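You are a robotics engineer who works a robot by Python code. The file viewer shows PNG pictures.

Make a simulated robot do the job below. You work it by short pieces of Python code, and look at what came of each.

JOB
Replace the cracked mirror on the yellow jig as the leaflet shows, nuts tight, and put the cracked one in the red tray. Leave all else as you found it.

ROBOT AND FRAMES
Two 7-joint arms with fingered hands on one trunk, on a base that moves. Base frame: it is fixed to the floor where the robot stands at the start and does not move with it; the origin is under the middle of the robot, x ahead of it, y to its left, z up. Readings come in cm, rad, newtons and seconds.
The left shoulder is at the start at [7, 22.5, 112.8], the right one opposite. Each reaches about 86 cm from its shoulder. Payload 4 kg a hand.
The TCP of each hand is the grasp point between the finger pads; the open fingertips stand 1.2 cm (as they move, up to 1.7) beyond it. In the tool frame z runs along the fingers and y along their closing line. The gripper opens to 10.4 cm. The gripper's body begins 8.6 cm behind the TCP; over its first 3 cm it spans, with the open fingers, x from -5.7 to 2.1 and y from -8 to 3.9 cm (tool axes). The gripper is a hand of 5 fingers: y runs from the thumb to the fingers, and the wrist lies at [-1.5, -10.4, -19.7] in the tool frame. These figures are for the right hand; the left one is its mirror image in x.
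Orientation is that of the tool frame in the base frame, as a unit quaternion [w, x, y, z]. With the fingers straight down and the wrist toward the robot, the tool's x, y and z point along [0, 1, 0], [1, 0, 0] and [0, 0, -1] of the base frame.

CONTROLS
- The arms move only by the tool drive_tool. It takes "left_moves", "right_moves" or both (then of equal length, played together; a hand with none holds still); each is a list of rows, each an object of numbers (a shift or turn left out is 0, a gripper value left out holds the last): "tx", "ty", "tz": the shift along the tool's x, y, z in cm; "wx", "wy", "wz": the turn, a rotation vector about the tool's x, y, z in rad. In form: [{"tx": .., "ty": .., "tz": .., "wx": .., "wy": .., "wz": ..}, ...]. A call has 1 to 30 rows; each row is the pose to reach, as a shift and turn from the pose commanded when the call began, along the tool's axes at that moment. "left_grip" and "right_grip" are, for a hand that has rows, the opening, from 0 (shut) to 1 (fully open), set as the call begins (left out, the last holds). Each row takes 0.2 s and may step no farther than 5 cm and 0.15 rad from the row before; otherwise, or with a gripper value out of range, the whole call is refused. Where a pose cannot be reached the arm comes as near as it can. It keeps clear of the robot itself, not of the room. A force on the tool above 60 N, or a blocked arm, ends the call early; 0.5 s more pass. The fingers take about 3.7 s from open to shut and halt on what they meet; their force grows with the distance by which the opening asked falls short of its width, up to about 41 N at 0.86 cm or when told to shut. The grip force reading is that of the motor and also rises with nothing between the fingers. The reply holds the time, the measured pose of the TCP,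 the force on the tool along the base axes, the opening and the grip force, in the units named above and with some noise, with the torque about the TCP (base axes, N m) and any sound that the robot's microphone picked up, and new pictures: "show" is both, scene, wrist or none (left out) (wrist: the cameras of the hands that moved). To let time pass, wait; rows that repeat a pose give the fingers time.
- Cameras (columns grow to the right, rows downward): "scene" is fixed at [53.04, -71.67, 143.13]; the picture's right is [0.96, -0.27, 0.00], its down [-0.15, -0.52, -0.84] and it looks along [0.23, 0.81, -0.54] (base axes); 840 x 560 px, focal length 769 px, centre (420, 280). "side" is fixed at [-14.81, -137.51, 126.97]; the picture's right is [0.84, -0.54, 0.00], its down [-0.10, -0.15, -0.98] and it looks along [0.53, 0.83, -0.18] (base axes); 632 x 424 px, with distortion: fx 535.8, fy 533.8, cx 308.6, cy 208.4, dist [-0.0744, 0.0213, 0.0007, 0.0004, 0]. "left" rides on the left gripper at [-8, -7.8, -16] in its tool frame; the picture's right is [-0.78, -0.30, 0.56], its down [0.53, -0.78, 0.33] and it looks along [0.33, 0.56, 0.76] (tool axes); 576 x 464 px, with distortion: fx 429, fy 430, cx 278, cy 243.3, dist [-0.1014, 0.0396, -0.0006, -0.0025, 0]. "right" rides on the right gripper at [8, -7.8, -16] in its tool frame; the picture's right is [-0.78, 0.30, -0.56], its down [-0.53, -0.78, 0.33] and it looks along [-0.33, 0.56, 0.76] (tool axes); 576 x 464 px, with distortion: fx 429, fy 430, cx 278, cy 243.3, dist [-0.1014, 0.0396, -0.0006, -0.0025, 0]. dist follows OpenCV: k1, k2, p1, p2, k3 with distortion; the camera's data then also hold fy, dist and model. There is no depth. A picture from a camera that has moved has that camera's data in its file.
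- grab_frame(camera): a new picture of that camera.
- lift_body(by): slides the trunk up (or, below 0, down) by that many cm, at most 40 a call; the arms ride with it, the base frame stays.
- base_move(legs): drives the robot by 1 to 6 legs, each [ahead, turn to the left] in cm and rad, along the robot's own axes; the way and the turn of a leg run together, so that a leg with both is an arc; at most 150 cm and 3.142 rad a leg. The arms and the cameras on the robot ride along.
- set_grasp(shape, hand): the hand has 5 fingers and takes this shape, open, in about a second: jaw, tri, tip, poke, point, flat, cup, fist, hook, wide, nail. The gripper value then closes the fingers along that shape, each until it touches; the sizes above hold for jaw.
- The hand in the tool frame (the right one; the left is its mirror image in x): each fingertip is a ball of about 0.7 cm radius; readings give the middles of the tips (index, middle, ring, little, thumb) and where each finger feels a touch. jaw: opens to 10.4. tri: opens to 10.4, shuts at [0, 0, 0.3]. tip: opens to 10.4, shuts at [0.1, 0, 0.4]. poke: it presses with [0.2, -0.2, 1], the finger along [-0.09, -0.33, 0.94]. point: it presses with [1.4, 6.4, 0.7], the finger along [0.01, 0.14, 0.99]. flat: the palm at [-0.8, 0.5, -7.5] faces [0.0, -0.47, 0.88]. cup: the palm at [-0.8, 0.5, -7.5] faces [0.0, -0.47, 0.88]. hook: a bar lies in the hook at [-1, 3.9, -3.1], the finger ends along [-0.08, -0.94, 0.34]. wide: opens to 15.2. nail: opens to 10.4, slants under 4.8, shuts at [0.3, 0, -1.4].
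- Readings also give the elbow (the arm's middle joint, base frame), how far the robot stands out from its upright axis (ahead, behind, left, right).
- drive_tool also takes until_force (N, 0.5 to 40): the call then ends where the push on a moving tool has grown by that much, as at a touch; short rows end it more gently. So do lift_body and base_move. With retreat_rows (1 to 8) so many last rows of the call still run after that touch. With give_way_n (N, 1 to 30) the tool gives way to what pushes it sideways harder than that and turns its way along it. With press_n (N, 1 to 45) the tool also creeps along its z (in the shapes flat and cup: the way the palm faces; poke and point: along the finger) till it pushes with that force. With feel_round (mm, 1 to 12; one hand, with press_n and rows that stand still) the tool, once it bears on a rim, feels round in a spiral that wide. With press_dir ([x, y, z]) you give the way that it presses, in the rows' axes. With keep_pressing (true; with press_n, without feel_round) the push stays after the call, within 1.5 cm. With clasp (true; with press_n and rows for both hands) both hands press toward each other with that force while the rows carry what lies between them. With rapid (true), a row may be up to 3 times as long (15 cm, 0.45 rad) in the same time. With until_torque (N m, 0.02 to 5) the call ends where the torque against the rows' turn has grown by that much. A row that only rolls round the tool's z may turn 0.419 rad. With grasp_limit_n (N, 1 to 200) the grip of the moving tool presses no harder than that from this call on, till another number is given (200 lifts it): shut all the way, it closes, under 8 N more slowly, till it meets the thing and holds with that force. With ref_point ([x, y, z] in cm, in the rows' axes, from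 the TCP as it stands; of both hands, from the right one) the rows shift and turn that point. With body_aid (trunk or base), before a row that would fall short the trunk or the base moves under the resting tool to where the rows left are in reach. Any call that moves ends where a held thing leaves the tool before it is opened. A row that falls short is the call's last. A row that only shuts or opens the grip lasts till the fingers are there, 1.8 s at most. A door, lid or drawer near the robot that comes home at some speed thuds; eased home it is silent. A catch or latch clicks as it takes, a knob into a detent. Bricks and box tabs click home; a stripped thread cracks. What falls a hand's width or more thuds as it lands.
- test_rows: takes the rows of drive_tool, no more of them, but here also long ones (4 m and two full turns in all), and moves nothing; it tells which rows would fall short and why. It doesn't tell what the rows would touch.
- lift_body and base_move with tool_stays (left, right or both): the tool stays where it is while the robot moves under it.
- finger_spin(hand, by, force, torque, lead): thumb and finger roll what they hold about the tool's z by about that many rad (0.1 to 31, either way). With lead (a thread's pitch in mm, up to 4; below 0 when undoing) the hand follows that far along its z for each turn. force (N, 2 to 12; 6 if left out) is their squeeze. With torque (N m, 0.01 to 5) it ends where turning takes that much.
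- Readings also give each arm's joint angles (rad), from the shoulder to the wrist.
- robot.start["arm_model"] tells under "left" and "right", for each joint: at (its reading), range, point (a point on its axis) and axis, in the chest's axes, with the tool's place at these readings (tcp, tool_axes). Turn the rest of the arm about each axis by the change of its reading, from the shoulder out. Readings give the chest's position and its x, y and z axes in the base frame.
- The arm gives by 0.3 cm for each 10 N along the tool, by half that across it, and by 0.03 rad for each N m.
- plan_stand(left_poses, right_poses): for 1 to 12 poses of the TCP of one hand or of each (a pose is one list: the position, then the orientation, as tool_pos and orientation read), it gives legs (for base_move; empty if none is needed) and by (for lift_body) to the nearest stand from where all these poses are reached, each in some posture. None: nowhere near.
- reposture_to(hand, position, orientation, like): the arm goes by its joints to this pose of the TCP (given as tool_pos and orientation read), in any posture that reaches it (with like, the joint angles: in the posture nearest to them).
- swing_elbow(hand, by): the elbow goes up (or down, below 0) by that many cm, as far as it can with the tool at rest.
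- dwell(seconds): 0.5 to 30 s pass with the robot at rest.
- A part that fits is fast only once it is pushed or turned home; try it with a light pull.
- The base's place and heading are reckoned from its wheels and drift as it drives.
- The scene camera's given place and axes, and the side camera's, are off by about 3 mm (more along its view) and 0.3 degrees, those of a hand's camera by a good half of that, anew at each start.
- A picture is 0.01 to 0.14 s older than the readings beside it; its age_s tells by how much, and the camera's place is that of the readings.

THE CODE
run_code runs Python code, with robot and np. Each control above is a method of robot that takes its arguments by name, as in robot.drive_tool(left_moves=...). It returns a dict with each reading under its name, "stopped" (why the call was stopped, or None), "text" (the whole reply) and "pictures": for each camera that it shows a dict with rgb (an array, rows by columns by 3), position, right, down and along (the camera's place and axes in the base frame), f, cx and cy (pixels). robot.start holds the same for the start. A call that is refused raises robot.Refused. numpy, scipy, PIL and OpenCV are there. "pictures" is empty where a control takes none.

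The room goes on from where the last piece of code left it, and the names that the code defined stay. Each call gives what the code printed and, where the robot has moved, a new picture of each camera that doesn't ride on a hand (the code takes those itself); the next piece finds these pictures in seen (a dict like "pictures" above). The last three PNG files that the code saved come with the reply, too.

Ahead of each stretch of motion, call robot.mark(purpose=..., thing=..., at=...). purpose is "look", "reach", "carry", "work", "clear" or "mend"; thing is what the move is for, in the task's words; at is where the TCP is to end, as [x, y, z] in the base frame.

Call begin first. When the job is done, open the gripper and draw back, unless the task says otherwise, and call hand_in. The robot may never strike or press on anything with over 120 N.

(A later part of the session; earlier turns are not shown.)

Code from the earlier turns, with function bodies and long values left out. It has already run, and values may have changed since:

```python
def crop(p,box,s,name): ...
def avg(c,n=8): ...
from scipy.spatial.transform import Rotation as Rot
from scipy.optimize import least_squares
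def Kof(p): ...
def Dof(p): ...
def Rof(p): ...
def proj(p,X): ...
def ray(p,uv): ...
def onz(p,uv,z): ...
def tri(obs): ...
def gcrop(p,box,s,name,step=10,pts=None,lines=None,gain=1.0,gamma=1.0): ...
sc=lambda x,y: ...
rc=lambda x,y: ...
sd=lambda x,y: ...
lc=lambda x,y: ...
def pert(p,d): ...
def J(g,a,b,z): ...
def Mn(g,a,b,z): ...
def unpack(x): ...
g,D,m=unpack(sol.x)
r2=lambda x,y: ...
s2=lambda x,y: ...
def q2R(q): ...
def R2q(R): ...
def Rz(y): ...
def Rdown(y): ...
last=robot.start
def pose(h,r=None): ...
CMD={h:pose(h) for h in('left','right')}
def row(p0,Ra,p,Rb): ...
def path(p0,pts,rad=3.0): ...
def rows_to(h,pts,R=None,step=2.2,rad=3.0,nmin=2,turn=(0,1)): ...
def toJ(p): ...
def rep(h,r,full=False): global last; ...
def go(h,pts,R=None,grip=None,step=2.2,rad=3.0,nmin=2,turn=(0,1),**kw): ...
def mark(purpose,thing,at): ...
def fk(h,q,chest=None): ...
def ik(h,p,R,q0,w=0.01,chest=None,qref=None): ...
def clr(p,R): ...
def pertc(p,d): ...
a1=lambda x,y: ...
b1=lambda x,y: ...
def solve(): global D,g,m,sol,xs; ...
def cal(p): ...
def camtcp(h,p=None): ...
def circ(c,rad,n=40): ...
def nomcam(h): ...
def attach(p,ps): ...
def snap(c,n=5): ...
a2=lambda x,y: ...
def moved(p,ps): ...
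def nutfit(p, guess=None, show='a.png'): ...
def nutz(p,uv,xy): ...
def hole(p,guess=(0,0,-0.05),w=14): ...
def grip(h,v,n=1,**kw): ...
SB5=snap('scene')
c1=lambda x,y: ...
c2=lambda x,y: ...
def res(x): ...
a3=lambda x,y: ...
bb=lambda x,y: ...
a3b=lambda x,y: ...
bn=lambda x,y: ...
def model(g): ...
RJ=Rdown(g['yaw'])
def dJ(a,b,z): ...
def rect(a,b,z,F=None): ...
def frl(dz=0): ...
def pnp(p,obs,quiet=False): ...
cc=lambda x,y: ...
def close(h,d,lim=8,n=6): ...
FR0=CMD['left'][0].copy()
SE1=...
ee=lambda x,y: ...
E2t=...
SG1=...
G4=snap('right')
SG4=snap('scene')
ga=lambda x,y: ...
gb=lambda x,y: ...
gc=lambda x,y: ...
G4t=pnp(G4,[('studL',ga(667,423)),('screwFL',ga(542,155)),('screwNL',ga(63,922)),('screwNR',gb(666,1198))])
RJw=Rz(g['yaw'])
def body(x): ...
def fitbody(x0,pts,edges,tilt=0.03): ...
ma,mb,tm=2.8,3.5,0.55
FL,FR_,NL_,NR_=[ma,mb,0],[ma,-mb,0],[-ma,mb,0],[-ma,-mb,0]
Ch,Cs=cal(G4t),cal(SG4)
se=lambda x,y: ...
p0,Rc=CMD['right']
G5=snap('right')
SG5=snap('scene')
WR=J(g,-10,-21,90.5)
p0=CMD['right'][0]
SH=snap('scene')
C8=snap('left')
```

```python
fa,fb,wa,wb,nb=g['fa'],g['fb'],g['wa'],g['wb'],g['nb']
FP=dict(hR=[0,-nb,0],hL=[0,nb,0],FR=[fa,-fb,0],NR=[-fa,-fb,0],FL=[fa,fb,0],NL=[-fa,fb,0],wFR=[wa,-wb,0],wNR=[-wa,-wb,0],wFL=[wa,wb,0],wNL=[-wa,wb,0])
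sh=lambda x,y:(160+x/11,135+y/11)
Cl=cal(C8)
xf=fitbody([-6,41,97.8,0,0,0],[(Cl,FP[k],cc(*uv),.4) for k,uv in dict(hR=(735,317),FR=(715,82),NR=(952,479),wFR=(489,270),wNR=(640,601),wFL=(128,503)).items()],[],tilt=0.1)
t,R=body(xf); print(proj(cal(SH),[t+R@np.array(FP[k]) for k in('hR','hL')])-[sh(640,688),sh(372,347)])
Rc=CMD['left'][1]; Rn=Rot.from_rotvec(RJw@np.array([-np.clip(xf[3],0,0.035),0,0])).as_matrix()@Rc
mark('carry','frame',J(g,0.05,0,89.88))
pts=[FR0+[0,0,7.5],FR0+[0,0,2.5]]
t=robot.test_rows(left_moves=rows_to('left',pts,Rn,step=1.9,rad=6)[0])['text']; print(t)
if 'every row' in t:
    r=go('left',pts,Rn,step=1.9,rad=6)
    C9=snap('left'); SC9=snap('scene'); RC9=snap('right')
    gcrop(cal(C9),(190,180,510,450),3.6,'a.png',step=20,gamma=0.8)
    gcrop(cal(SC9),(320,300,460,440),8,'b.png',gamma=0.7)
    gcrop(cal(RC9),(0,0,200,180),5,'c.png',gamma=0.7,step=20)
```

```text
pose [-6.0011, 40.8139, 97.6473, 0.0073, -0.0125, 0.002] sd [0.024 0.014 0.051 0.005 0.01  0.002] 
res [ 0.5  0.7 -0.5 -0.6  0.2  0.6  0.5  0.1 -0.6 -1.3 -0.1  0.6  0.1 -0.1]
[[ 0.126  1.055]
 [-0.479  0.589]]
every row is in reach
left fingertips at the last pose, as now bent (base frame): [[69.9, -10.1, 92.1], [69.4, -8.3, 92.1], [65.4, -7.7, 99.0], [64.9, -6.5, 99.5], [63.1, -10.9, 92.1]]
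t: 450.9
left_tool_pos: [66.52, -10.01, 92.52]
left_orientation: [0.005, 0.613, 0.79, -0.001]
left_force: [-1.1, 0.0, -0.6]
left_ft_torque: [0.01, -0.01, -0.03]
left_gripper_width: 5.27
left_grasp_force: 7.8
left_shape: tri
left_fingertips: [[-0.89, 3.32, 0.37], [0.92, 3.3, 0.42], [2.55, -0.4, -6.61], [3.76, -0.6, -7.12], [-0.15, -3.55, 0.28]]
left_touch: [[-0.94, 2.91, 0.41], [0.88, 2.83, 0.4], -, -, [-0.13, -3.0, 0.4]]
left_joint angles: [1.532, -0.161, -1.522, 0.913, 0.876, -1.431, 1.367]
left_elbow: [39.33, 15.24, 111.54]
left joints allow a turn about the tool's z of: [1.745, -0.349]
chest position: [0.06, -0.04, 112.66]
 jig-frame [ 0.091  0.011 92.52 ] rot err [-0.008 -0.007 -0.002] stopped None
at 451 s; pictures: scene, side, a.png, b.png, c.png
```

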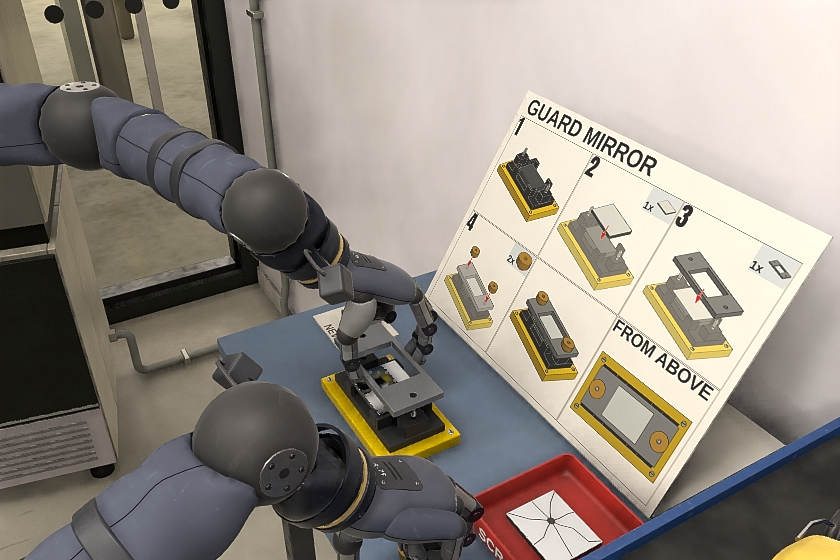

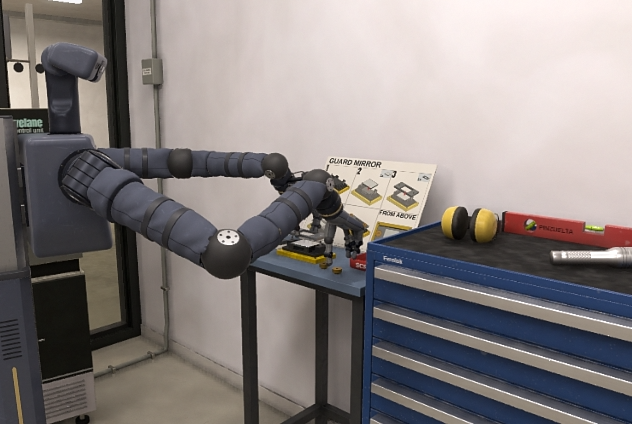

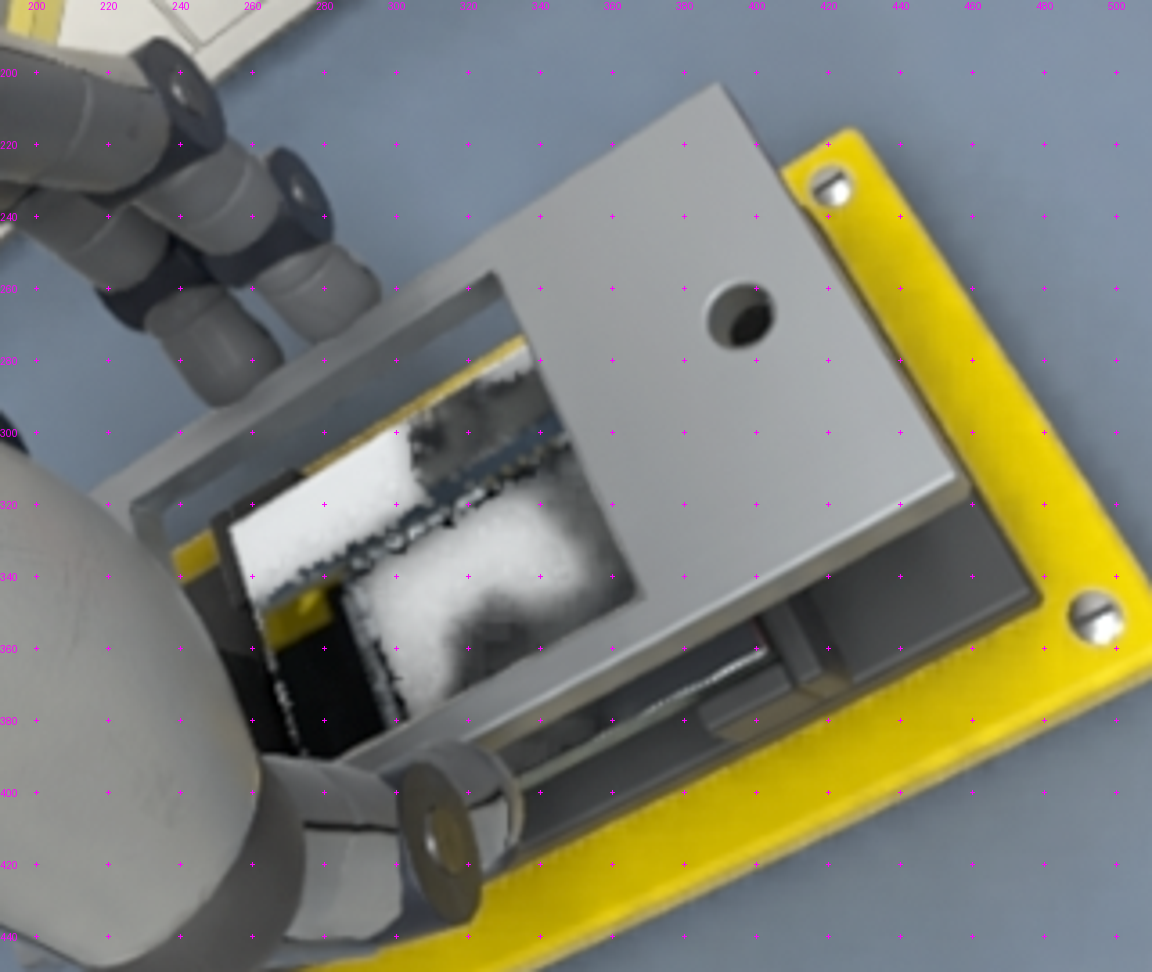

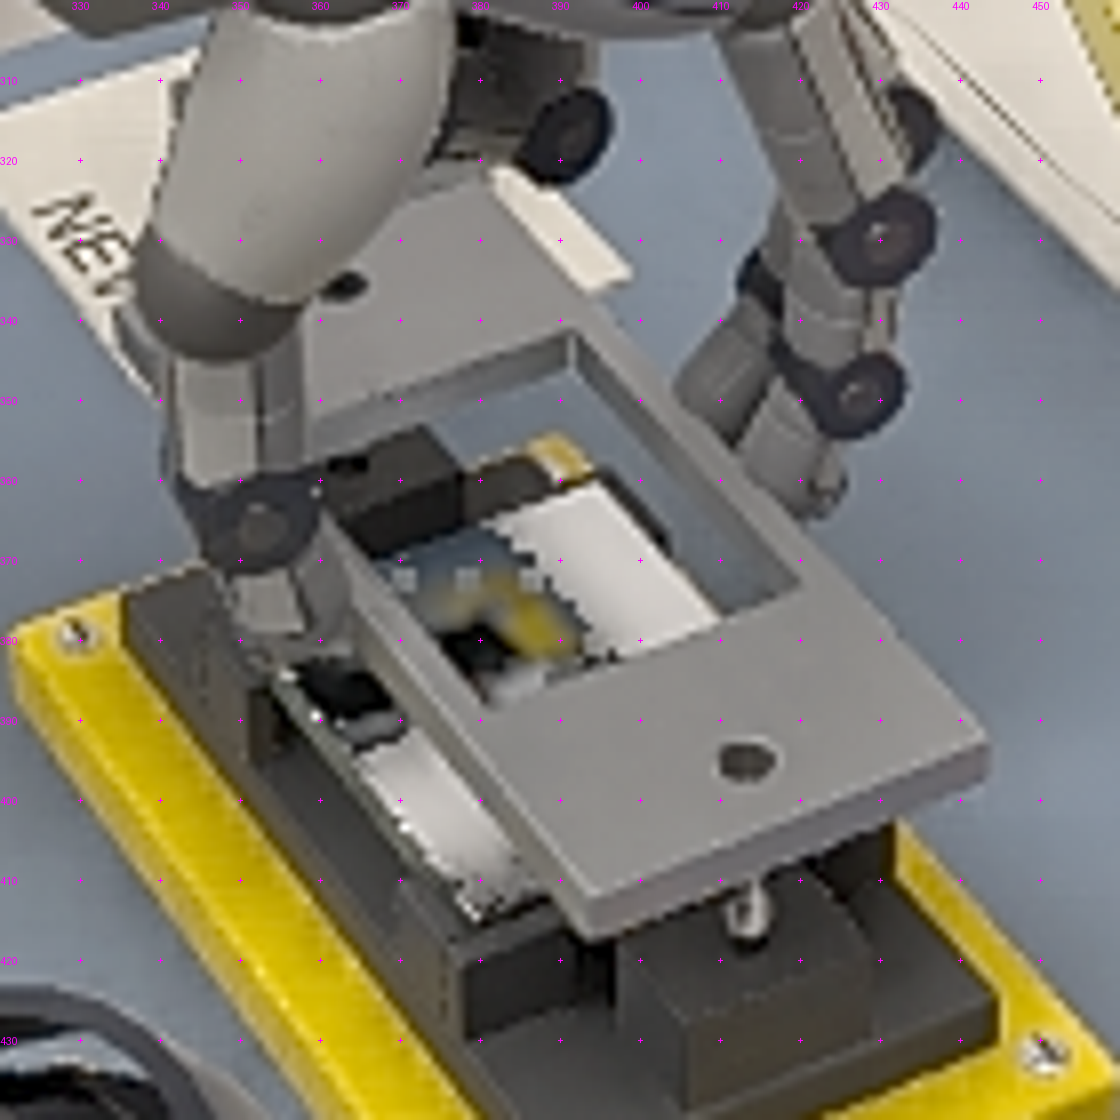

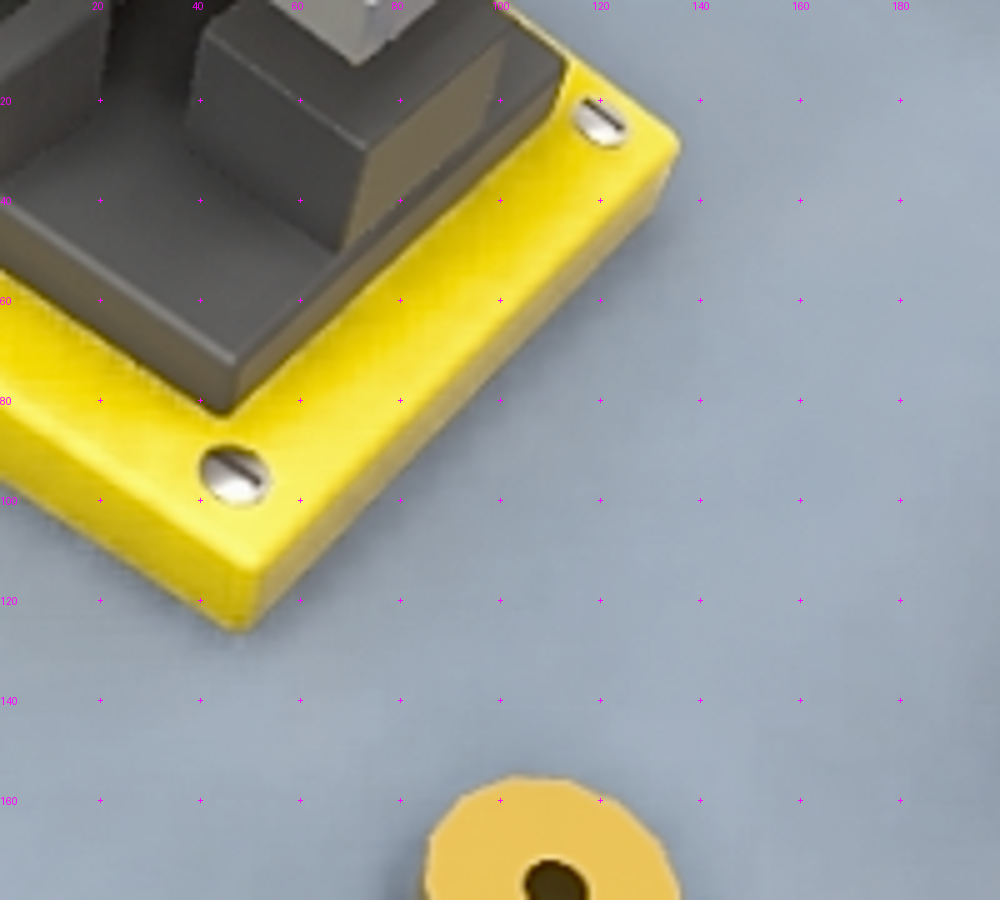

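```python
s8=lambda x,y:(320+x/8,300+y/8)
C9t=pnp(C9,[('screwFR',cc(830,187)),('screwNR',cc(1096,617)),(J(g,2.8,3.5,g['kz']),cc(228,526)),(J(g,-2.8,-3.5,g['kz']),cc(768,651))])
Cl,Cs=cal(C9t),cal(SC9)
hp=[(Cl,FP[k],cc(*uv),.5) for k,uv in dict(hR=(739,315),FR=(719,79),NR=(957,475),wFR=(494,268),wNR=(646,599),wFL=(126,506)).items()]
sp=[(Cs,FP[k],s8(*uv),.3 if k[0]=='h' else .5) for k,uv in dict(hR=(747,761),hL=(341,285),FR=(991,741),NR=(589,902),wFL=(573,327),wFR=(806,587)).items()]
for o in(hp+sp,hp):
    xf=fitbody([0,0,92.3,0,0,0],o,[],tilt=0.1); t,R=body(xf)
    print([toJ(t+R@(np.array(FP[k])-[0,0,0.78]))-FP[k] for k in('hR','hL')])
# check of the scene camera on the seated frame
print([toJ(onz(cal(SB5),se(*uv),g['zf'])) for uv in[(651,646),(304,228)]])
```

```text
pnp [ 0.042  0.039 92.36 ] [-0.008 -0.008 -0.002] sd [0.02  0.02  0.047] res [ 0.1 -0.3 -0.6 -0.1  0.2  0.1  0.3  0.4]
pose [-0.066, -0.0631, 92.136, 0.0123, -0.0108, 0.0046] sd [0.015 0.012 0.028 0.004 0.008 0.002] 
res [ 0.7 -0.1 -0.4  0.4  0.7  0.1 -0.8 -0.2 -1.4 -2.  -0.1 -2.2 -1.7  1.1 -2.1  1.1 -1.2 -0.3  0.   0.1 -0.7  0.5 -0.5  0.6  0.1 -0.1]
[array([-0.032, -0.053, 91.287]), array([-0.084, -0.054, 91.425])]
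pose [-0.1113, -0.0696, 92.1558, 0.0053, -0.0082, 0.0068] sd [0.03  0.016 0.063 0.007 0.012 0.003] 
res [ 0.7  0.1 -0.7  0.2  1.3  0.3 -0.9  0.6 -1.1 -0.9  0.6 -0.3  0.1 -0.1]
[array([-0.067, -0.065, 91.346]), array([-0.143, -0.066, 91.405])]
[array([-0.006, -5.589, 89.75 ]), array([ 0.03 ,  5.655, 89.75 ])]
at 451 s; pictures: none, as the robot has not moved
```

```python
p0,Rc=CMD['left']
Rn=Rot.from_rotvec(RJw@np.array([-0.006,0.005,-0.006])).as_matrix()@Rc
r=go('left',[p0+dJ(0.075,0.07,-0.3),p0+dJ(0.075,0.07,-2.8)],Rn,step=0.2,rad=0.1,turn=(0,0.12),until_force=2.5)
C10=snap('left'); SC10=snap('scene')
gcrop(cal(C10),(190,180,510,450),3.6,'a.png',step=20,gamma=0.8)
gcrop(cal(SC10),(320,320,480,480),7,'b.png',gamma=0.8,lines=frl())
```

```text
t: 454.0
left_tool_pos: [66.53, -9.96, 90.17]
left_orientation: [0.006, 0.615, 0.789, -0.004]
left_force: [-0.1, -0.2, 0.9]
left_ft_torque: [-0.01, 0.0, -0.01]
left_gripper_width: 5.24
left_grasp_force: 7.7
left_shape: tri
left_fingertips: [[-0.89, 3.32, 0.37], [0.85, 3.3, 0.39], [2.55, -0.4, -6.61], [3.76, -0.6, -7.12], [0.06, -3.44, 0.24]]
left_touch: [[-0.88, 2.77, 0.41], [0.77, 2.81, 0.39], -, -, [0.02, -3.05, 0.26]]
left_joint angles: [1.496, -0.155, -1.553, 0.913, 0.864, -1.386, 1.384]
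left_elbow: [39.04, 15.33, 110.73]
left joints allow a turn about the tool's z of: [1.745, -0.349]
chest position: [0.06, -0.0, 113.01]
stopped in row 13 (left hand): the force on the tool changed by as much as was asked; the commanded pose now lies on the row's line, as far along as the tool got
 jig-frame [ 0.113  0.056 90.17 ] rot err [-0.014 -0.005 -0.006] stopped stopped in row 13 (left hand): the force on the tool changed by as much as was asked; the commanded pose now lies on the row's line, as far along as the tool got
at 454 s; pictures: scene, side, a.png, b.png
```

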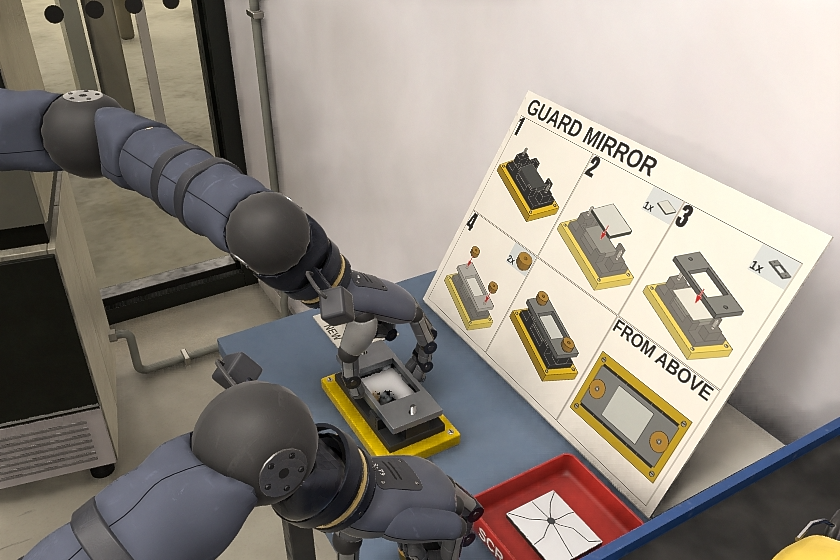

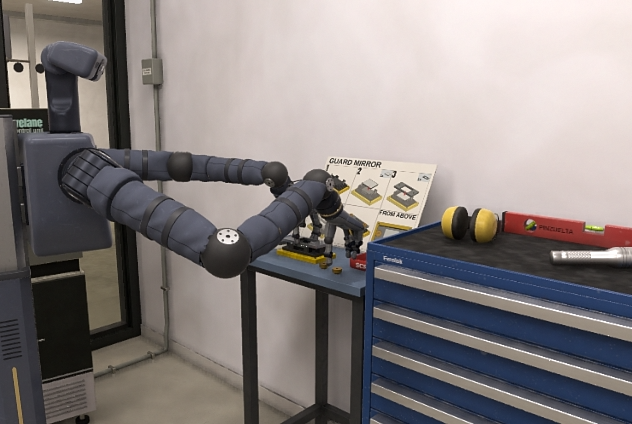

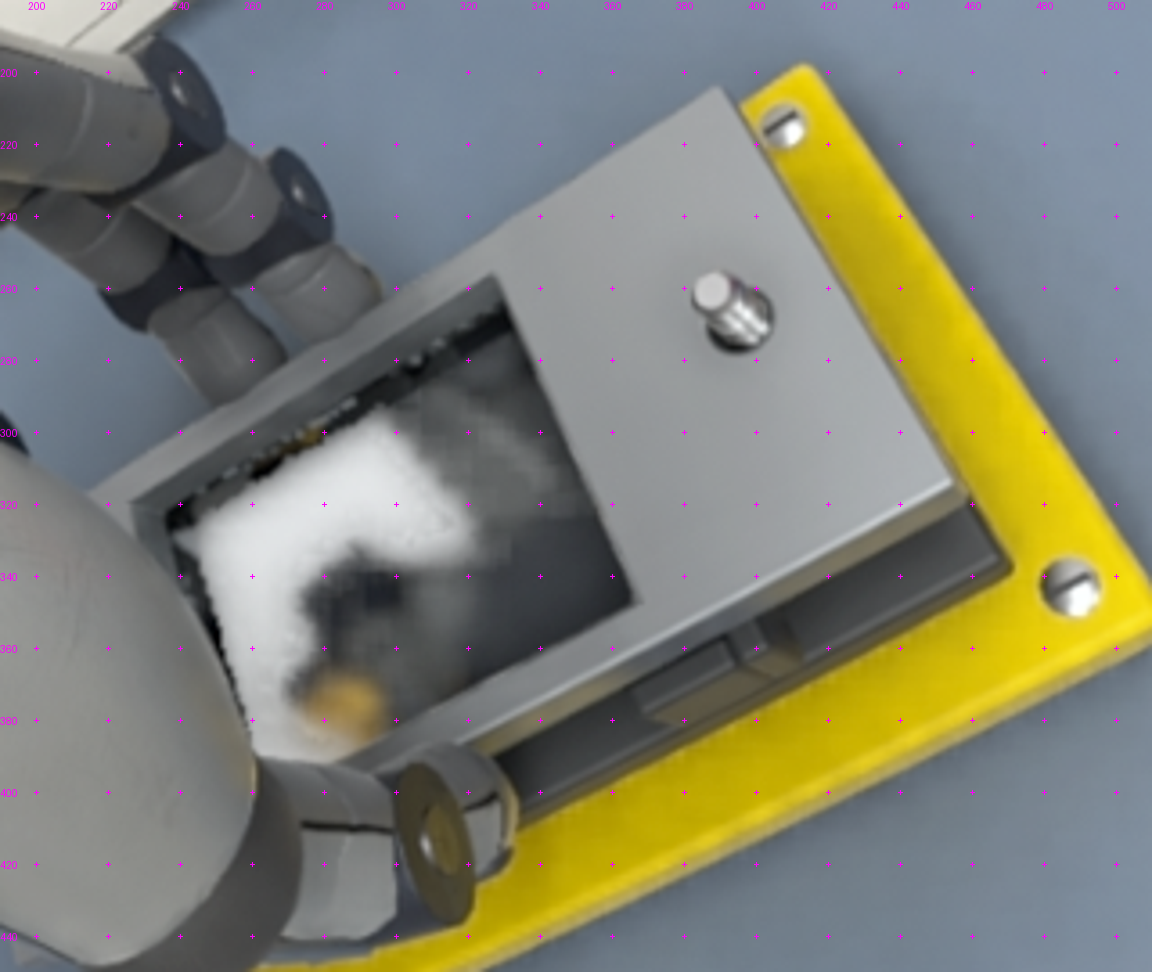

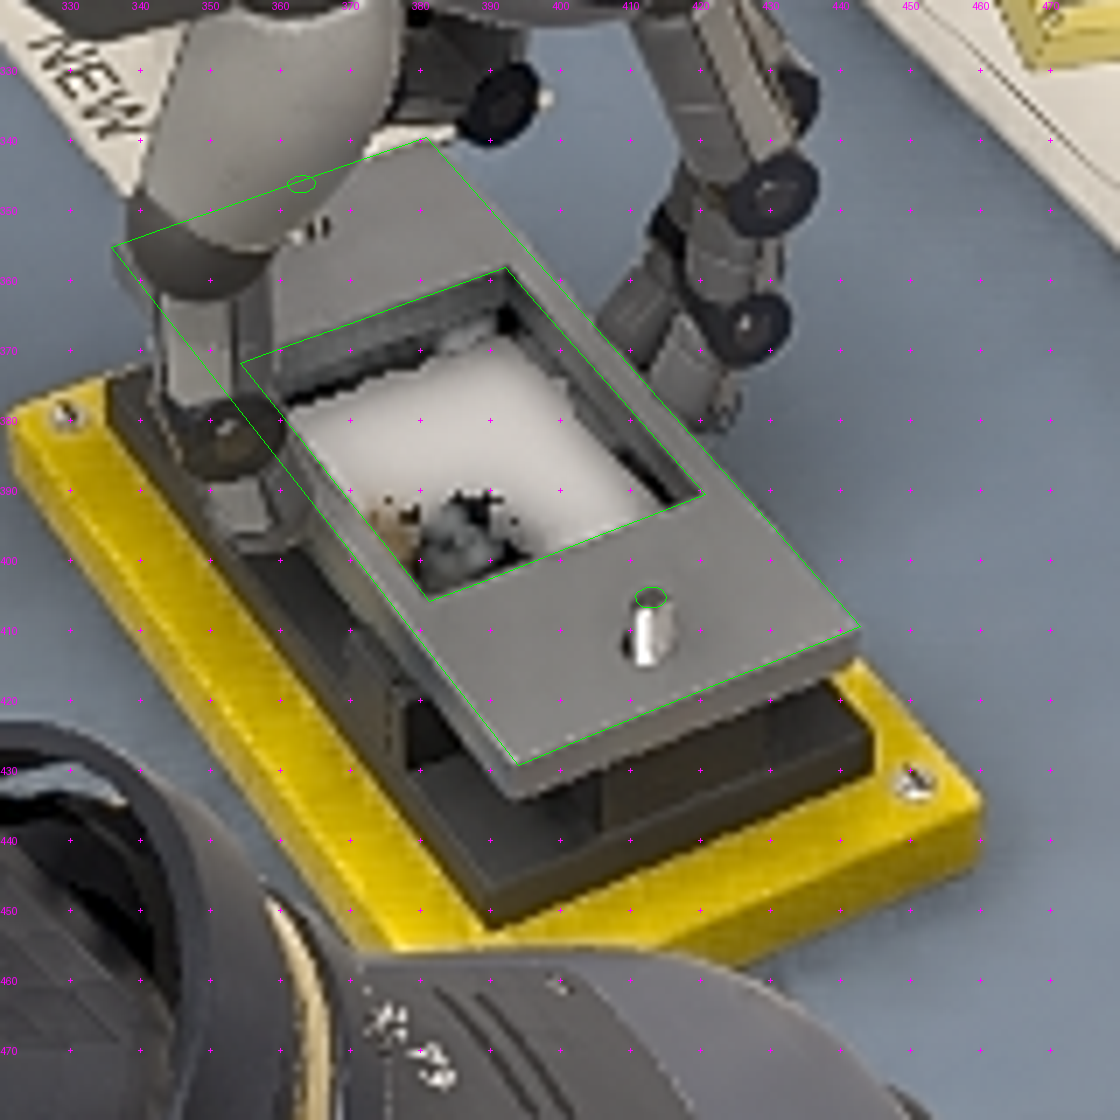

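```python
WL=J(g,-9,33,100); p0=CMD['left'][0]; RWL=Rdown(g['yaw']-1.1)
mark('clear','frame',WL)
r=grip('left',0.68)
pts=[p0+[0,0,7],WL]
t=robot.test_rows(left_moves=rows_to('left',pts,RWL,step=2,rad=5,turn=(0.2,1))[0])['text']; print(t)
if 'every row' in t:
    r=go('left',pts,RWL,step=2,rad=5,turn=(0.2,1))
    RH=snap('right'); LH=snap('left')
    gcrop(cal(LH),(0,0,576,464),2,'a.png',step=20,pts=[v for k,v in m.items() if k[0] in 's'])
    gcrop(cal(RH),(0,0,300,330),3.5,'b.png',step=20,pts=[v for k,v in m.items() if k[0] in 's'])
    gcrop(cal(snap('scene')),(320,320,480,480),7,'c.png',gamma=0.8,lines=frl())
```

```text
t: 455.5
left_tool_pos: [66.55, -9.96, 90.15]
left_orientation: [0.006, 0.615, 0.788, -0.004]
left_force: [-0.3, -1.4, -0.6]
left_mean force: [0.08, -0.05, 0.12]
left_ft_torque: [0.03, -0.03, 0.01]
left_gripper_width: 7.13
left_grasp_force: 0.2
left_shape: tri
left_fingertips: [[-0.96, 4.14, 0.36], [0.7, 4.35, 0.39], [2.48, -0.68, -5.6], [3.66, -0.74, -6.2], [0.0, -4.36, 0.27]]
left_joint angles: [1.496, -0.154, -1.553, 0.913, 0.866, -1.384, 1.384]
left_elbow: [39.46, 15.44, 110.64]
left joints allow a turn about the tool's z of: [1.745, -0.349]
chest position: [0.07, -0.0, 113.01]
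 jig-frame [ 0.132  0.051 90.15 ] rot err [-0.014 -0.005 -0.008] stopped None
every row is in reach
left fingertips at the last pose, as now bent (base frame): [[51.6, 16.0, 99.6], [52.9, 17.0, 99.6], [50.9, 21.9, 105.6], [51.6, 22.7, 106.2], [46.6, 23.0, 99.7]]
t: 460.0
left_tool_pos: [49.54, 19.85, 100.02]
left_orientation: [0.001, 0.936, 0.353, 0.001]
left_force: [0.6, 0.0, -0.8]
left_ft_torque: [0.04, -0.01, 0.0]
left_gripper_width: 7.13
left_grasp_force: 0.1
left_shape: tri
left_fingertips: [[-0.96, 4.14, 0.36], [0.7, 4.35, 0.39], [2.54, -0.66, -5.54], [3.66, -0.74, -6.2], [0.0, -4.36, 0.27]]
left_joint angles: [1.499, 1.103, -1.264, 2.007, 1.606, -1.159, 0.061]
left_elbow: [23.28, 50.91, 112.38]
left joints allow a turn about the tool's z of: [2.967, -3.142]
chest position: [0.06, 0.04, 112.98]
 jig-frame [ -8.871  33.171 100.02 ] rot err [ 0.    -0.003 -1.103] stopped None
at 460 s; pictures: scene, side, a.png, b.png, c.png
```

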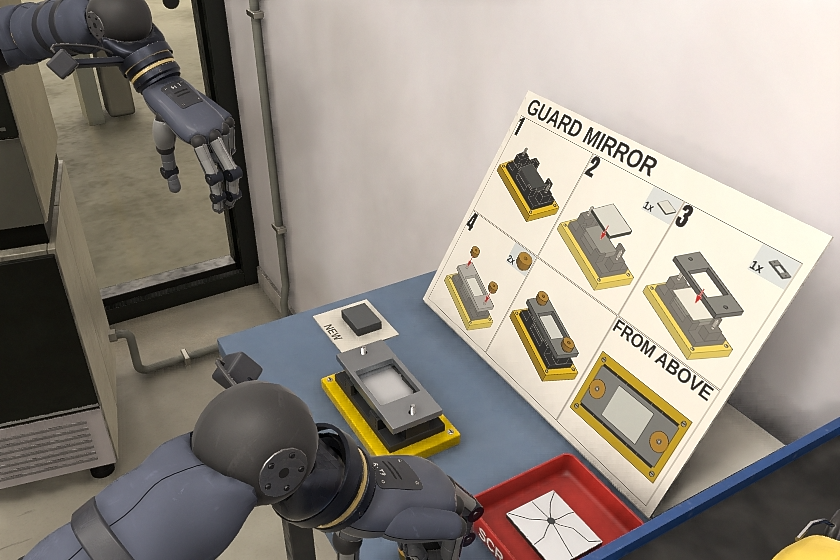

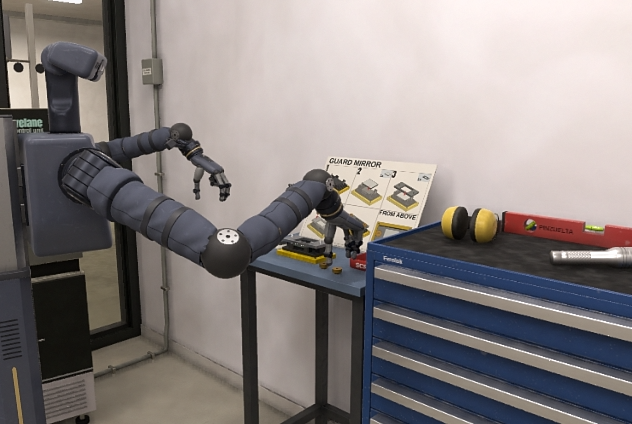

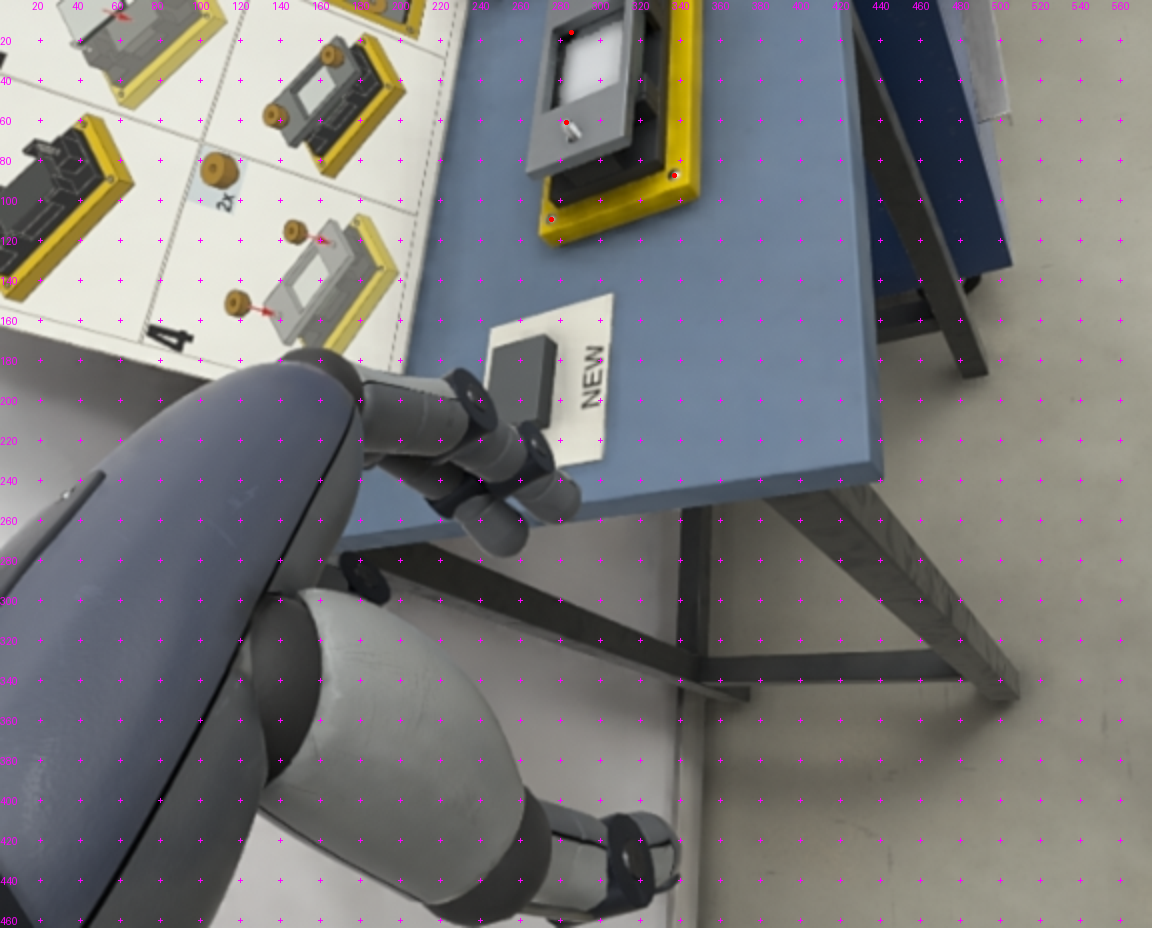

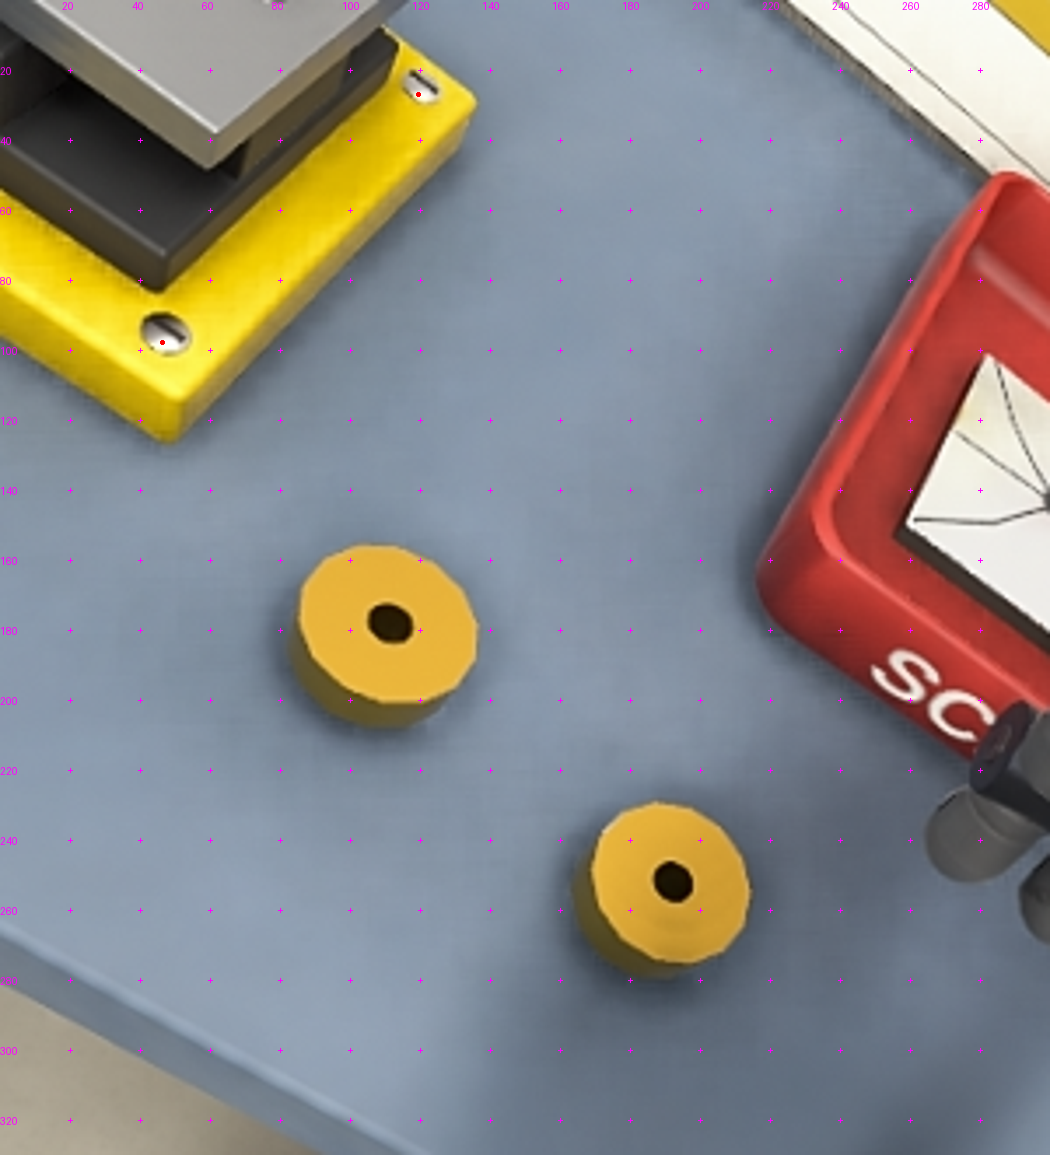

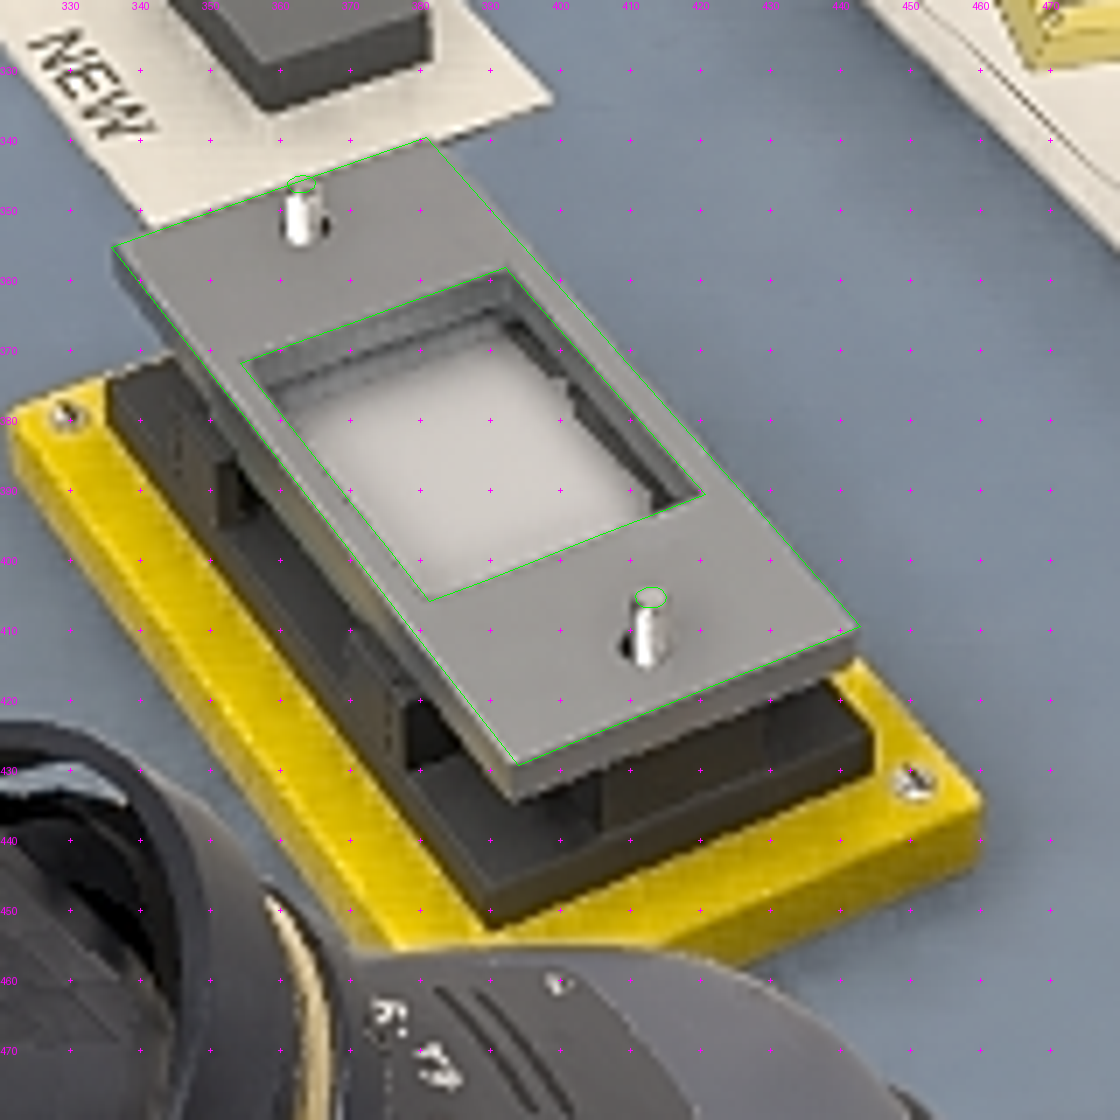

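```python
def holeuv(p,uv,w=8,k=0.62):
    u,v=int(uv[0]),int(uv[1]); a=p['rgb'][v-w:v+w,u-w:u+w,0].astype(float); hi=np.percentile(a,75); lo=a.min()
    wt=np.clip((hi*0.85-a)/(hi*0.85-max(lo,hi*0.45)),0,1); yy,xx=np.mgrid[:2*w,:2*w]
    return np.array([(wt*xx).sum()/wt.sum()+u-w+.5,(wt*yy).sum()/wt.sum()+v-w+.5])
RHt=pnp(RH,[('screwFR',(421/3.5,86/3.5)),('screwNR',(165/3.5,334/3.5))])
NT={}
for k,(uh,us) in dict(R=((390/3.5,623/3.5),(394,499.5)),L=((673/3.5,881/3.5),(413,545))).items():
    NT[k],e=tri([(cal(RHt),holeuv(RH,uh,11)),(cal(SG1),holeuv(SG1,us,6))]); print(k,toJ(NT[k]),e)
mark('reach','left nut',NT['L'])
r=robot.set_grasp(shape='tip',hand='right'); rep('right',r)
off=CMD['right'][0]-RHt['tool'][0]; print(off)
tg=np.r_[NT['L'][:2],86.38]+off
r=go('right',[tg+[0,0,3.2]],grip=0.37,step=0.45)
r=go('right',[tg],step=0.7,until_force=3)
N1=snap('right'); nutfit(N1); uv=hole(N1,w=11)[0]; print(uv,N1['tool'][1].T@(onz(cal(N1),uv,NT['L'][2])-N1['tool'][0]))
gcrop(cal(N1),(0,0,400,400),2.6,'b.png',step=20,pts=[v for k,v in m.items() if k[0] in 's']+list(NT.values()))
```

```text
pnp [ -9.942 -21.116  90.636] [0.    0.002 0.001] sd [0.063 0.048 0.086] res [ 0.1  0.2 -0.1 -0. ]
R [ -5.747 -11.957  86.429] [[0.0, -0.0], [-0.0, 0.0]]
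L [ -6.858 -17.463  86.427] [[-0.0, 0.1], [0.1, -0.1]]
t: 460.9
right_tool_pos: [62.17, -32.93, 90.72]
right_orientation: [-0.001, 0.612, 0.791, 0.0]
right_force: [-1.2, 0.2, 0.2]
right_ft_torque: [0.03, 0.02, 0.0]
right_gripper_width: 9.05
right_grasp_force: 0.0
right_shape: tip
right_fingertips: [[-0.02, 5.82, 0.24], [-0.93, -0.29, -4.35], [-2.56, -0.65, -5.59], [-3.64, -0.76, -6.22], [0.0, -5.82, 0.1]]
right_joint angles: [0.887, 0.894, -0.634, 1.59, 1.038, -1.281, 0.168]
right_elbow: [25.09, -47.62, 100.41]
chest position: [0.06, 0.04, 112.98]
 jig-frame [ -9.86 -21.09  90.72] rot err [0.001 0.002 0.001] stopped None
[-0.085  0.097 -0.136]
t: 463.8
right_tool_pos: [64.19, -28.49, 89.58]
right_orientation: [-0.001, 0.613, 0.79, 0.0]
right_force: [0.4, -0.7, -0.5]
right_ft_torque: [0.0, 0.0, 0.02]
right_gripper_width: 3.92
right_grasp_force: 0.0
right_shape: tip
right_fingertips: [[0.0, 2.59, 0.43], [-0.88, -0.4, -4.7], [-2.49, -0.73, -5.58], [-3.66, -0.83, -6.22], [-0.01, -2.67, 0.36]]
right_joint angles: [0.927, 0.777, -0.686, 1.546, 0.946, -1.29, 0.225]
right_elbow: [27.31, -44.56, 99.7]
right joints allow a turn about the tool's z of: [2.618, -1.571]
chest position: [0.05, 0.04, 112.98]
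 jig-frame [ -6.793 -17.297  89.58 ] rot err [ 0.001  0.002 -0.002] stopped None
t: 465.6
right_tool_pos: [64.28, -28.55, 86.11]
right_orientation: [-0.001, 0.612, 0.791, 0.0]
right_force: [-0.2, 0.1, 0.4]
right_ft_torque: [-0.02, -0.02, -0.02]
right_gripper_width: 3.92
right_grasp_force: 0.1
right_shape: tip
right_fingertips: [[0.0, 2.59, 0.43], [-0.88, -0.4, -4.7], [-2.49, -0.73, -5.58], [-3.66, -0.83, -6.22], [-0.01, -2.67, 0.36]]
right_joint angles: [0.871, 0.768, -0.695, 1.525, 0.918, -1.22, 0.216]
right_elbow: [27.01, -44.58, 98.32]
right joints allow a turn about the tool's z of: [1.571, -1.571]
chest position: [0.06, 0.04, 112.98]
 jig-frame [ -6.721 -17.378  86.11 ] rot err [0.001 0.002 0.001] stopped None
[273.874 320.86 ] [-0.016 -0.108 -0.317]
at 466 s; pictures: scene, side, a.png, b.png
```

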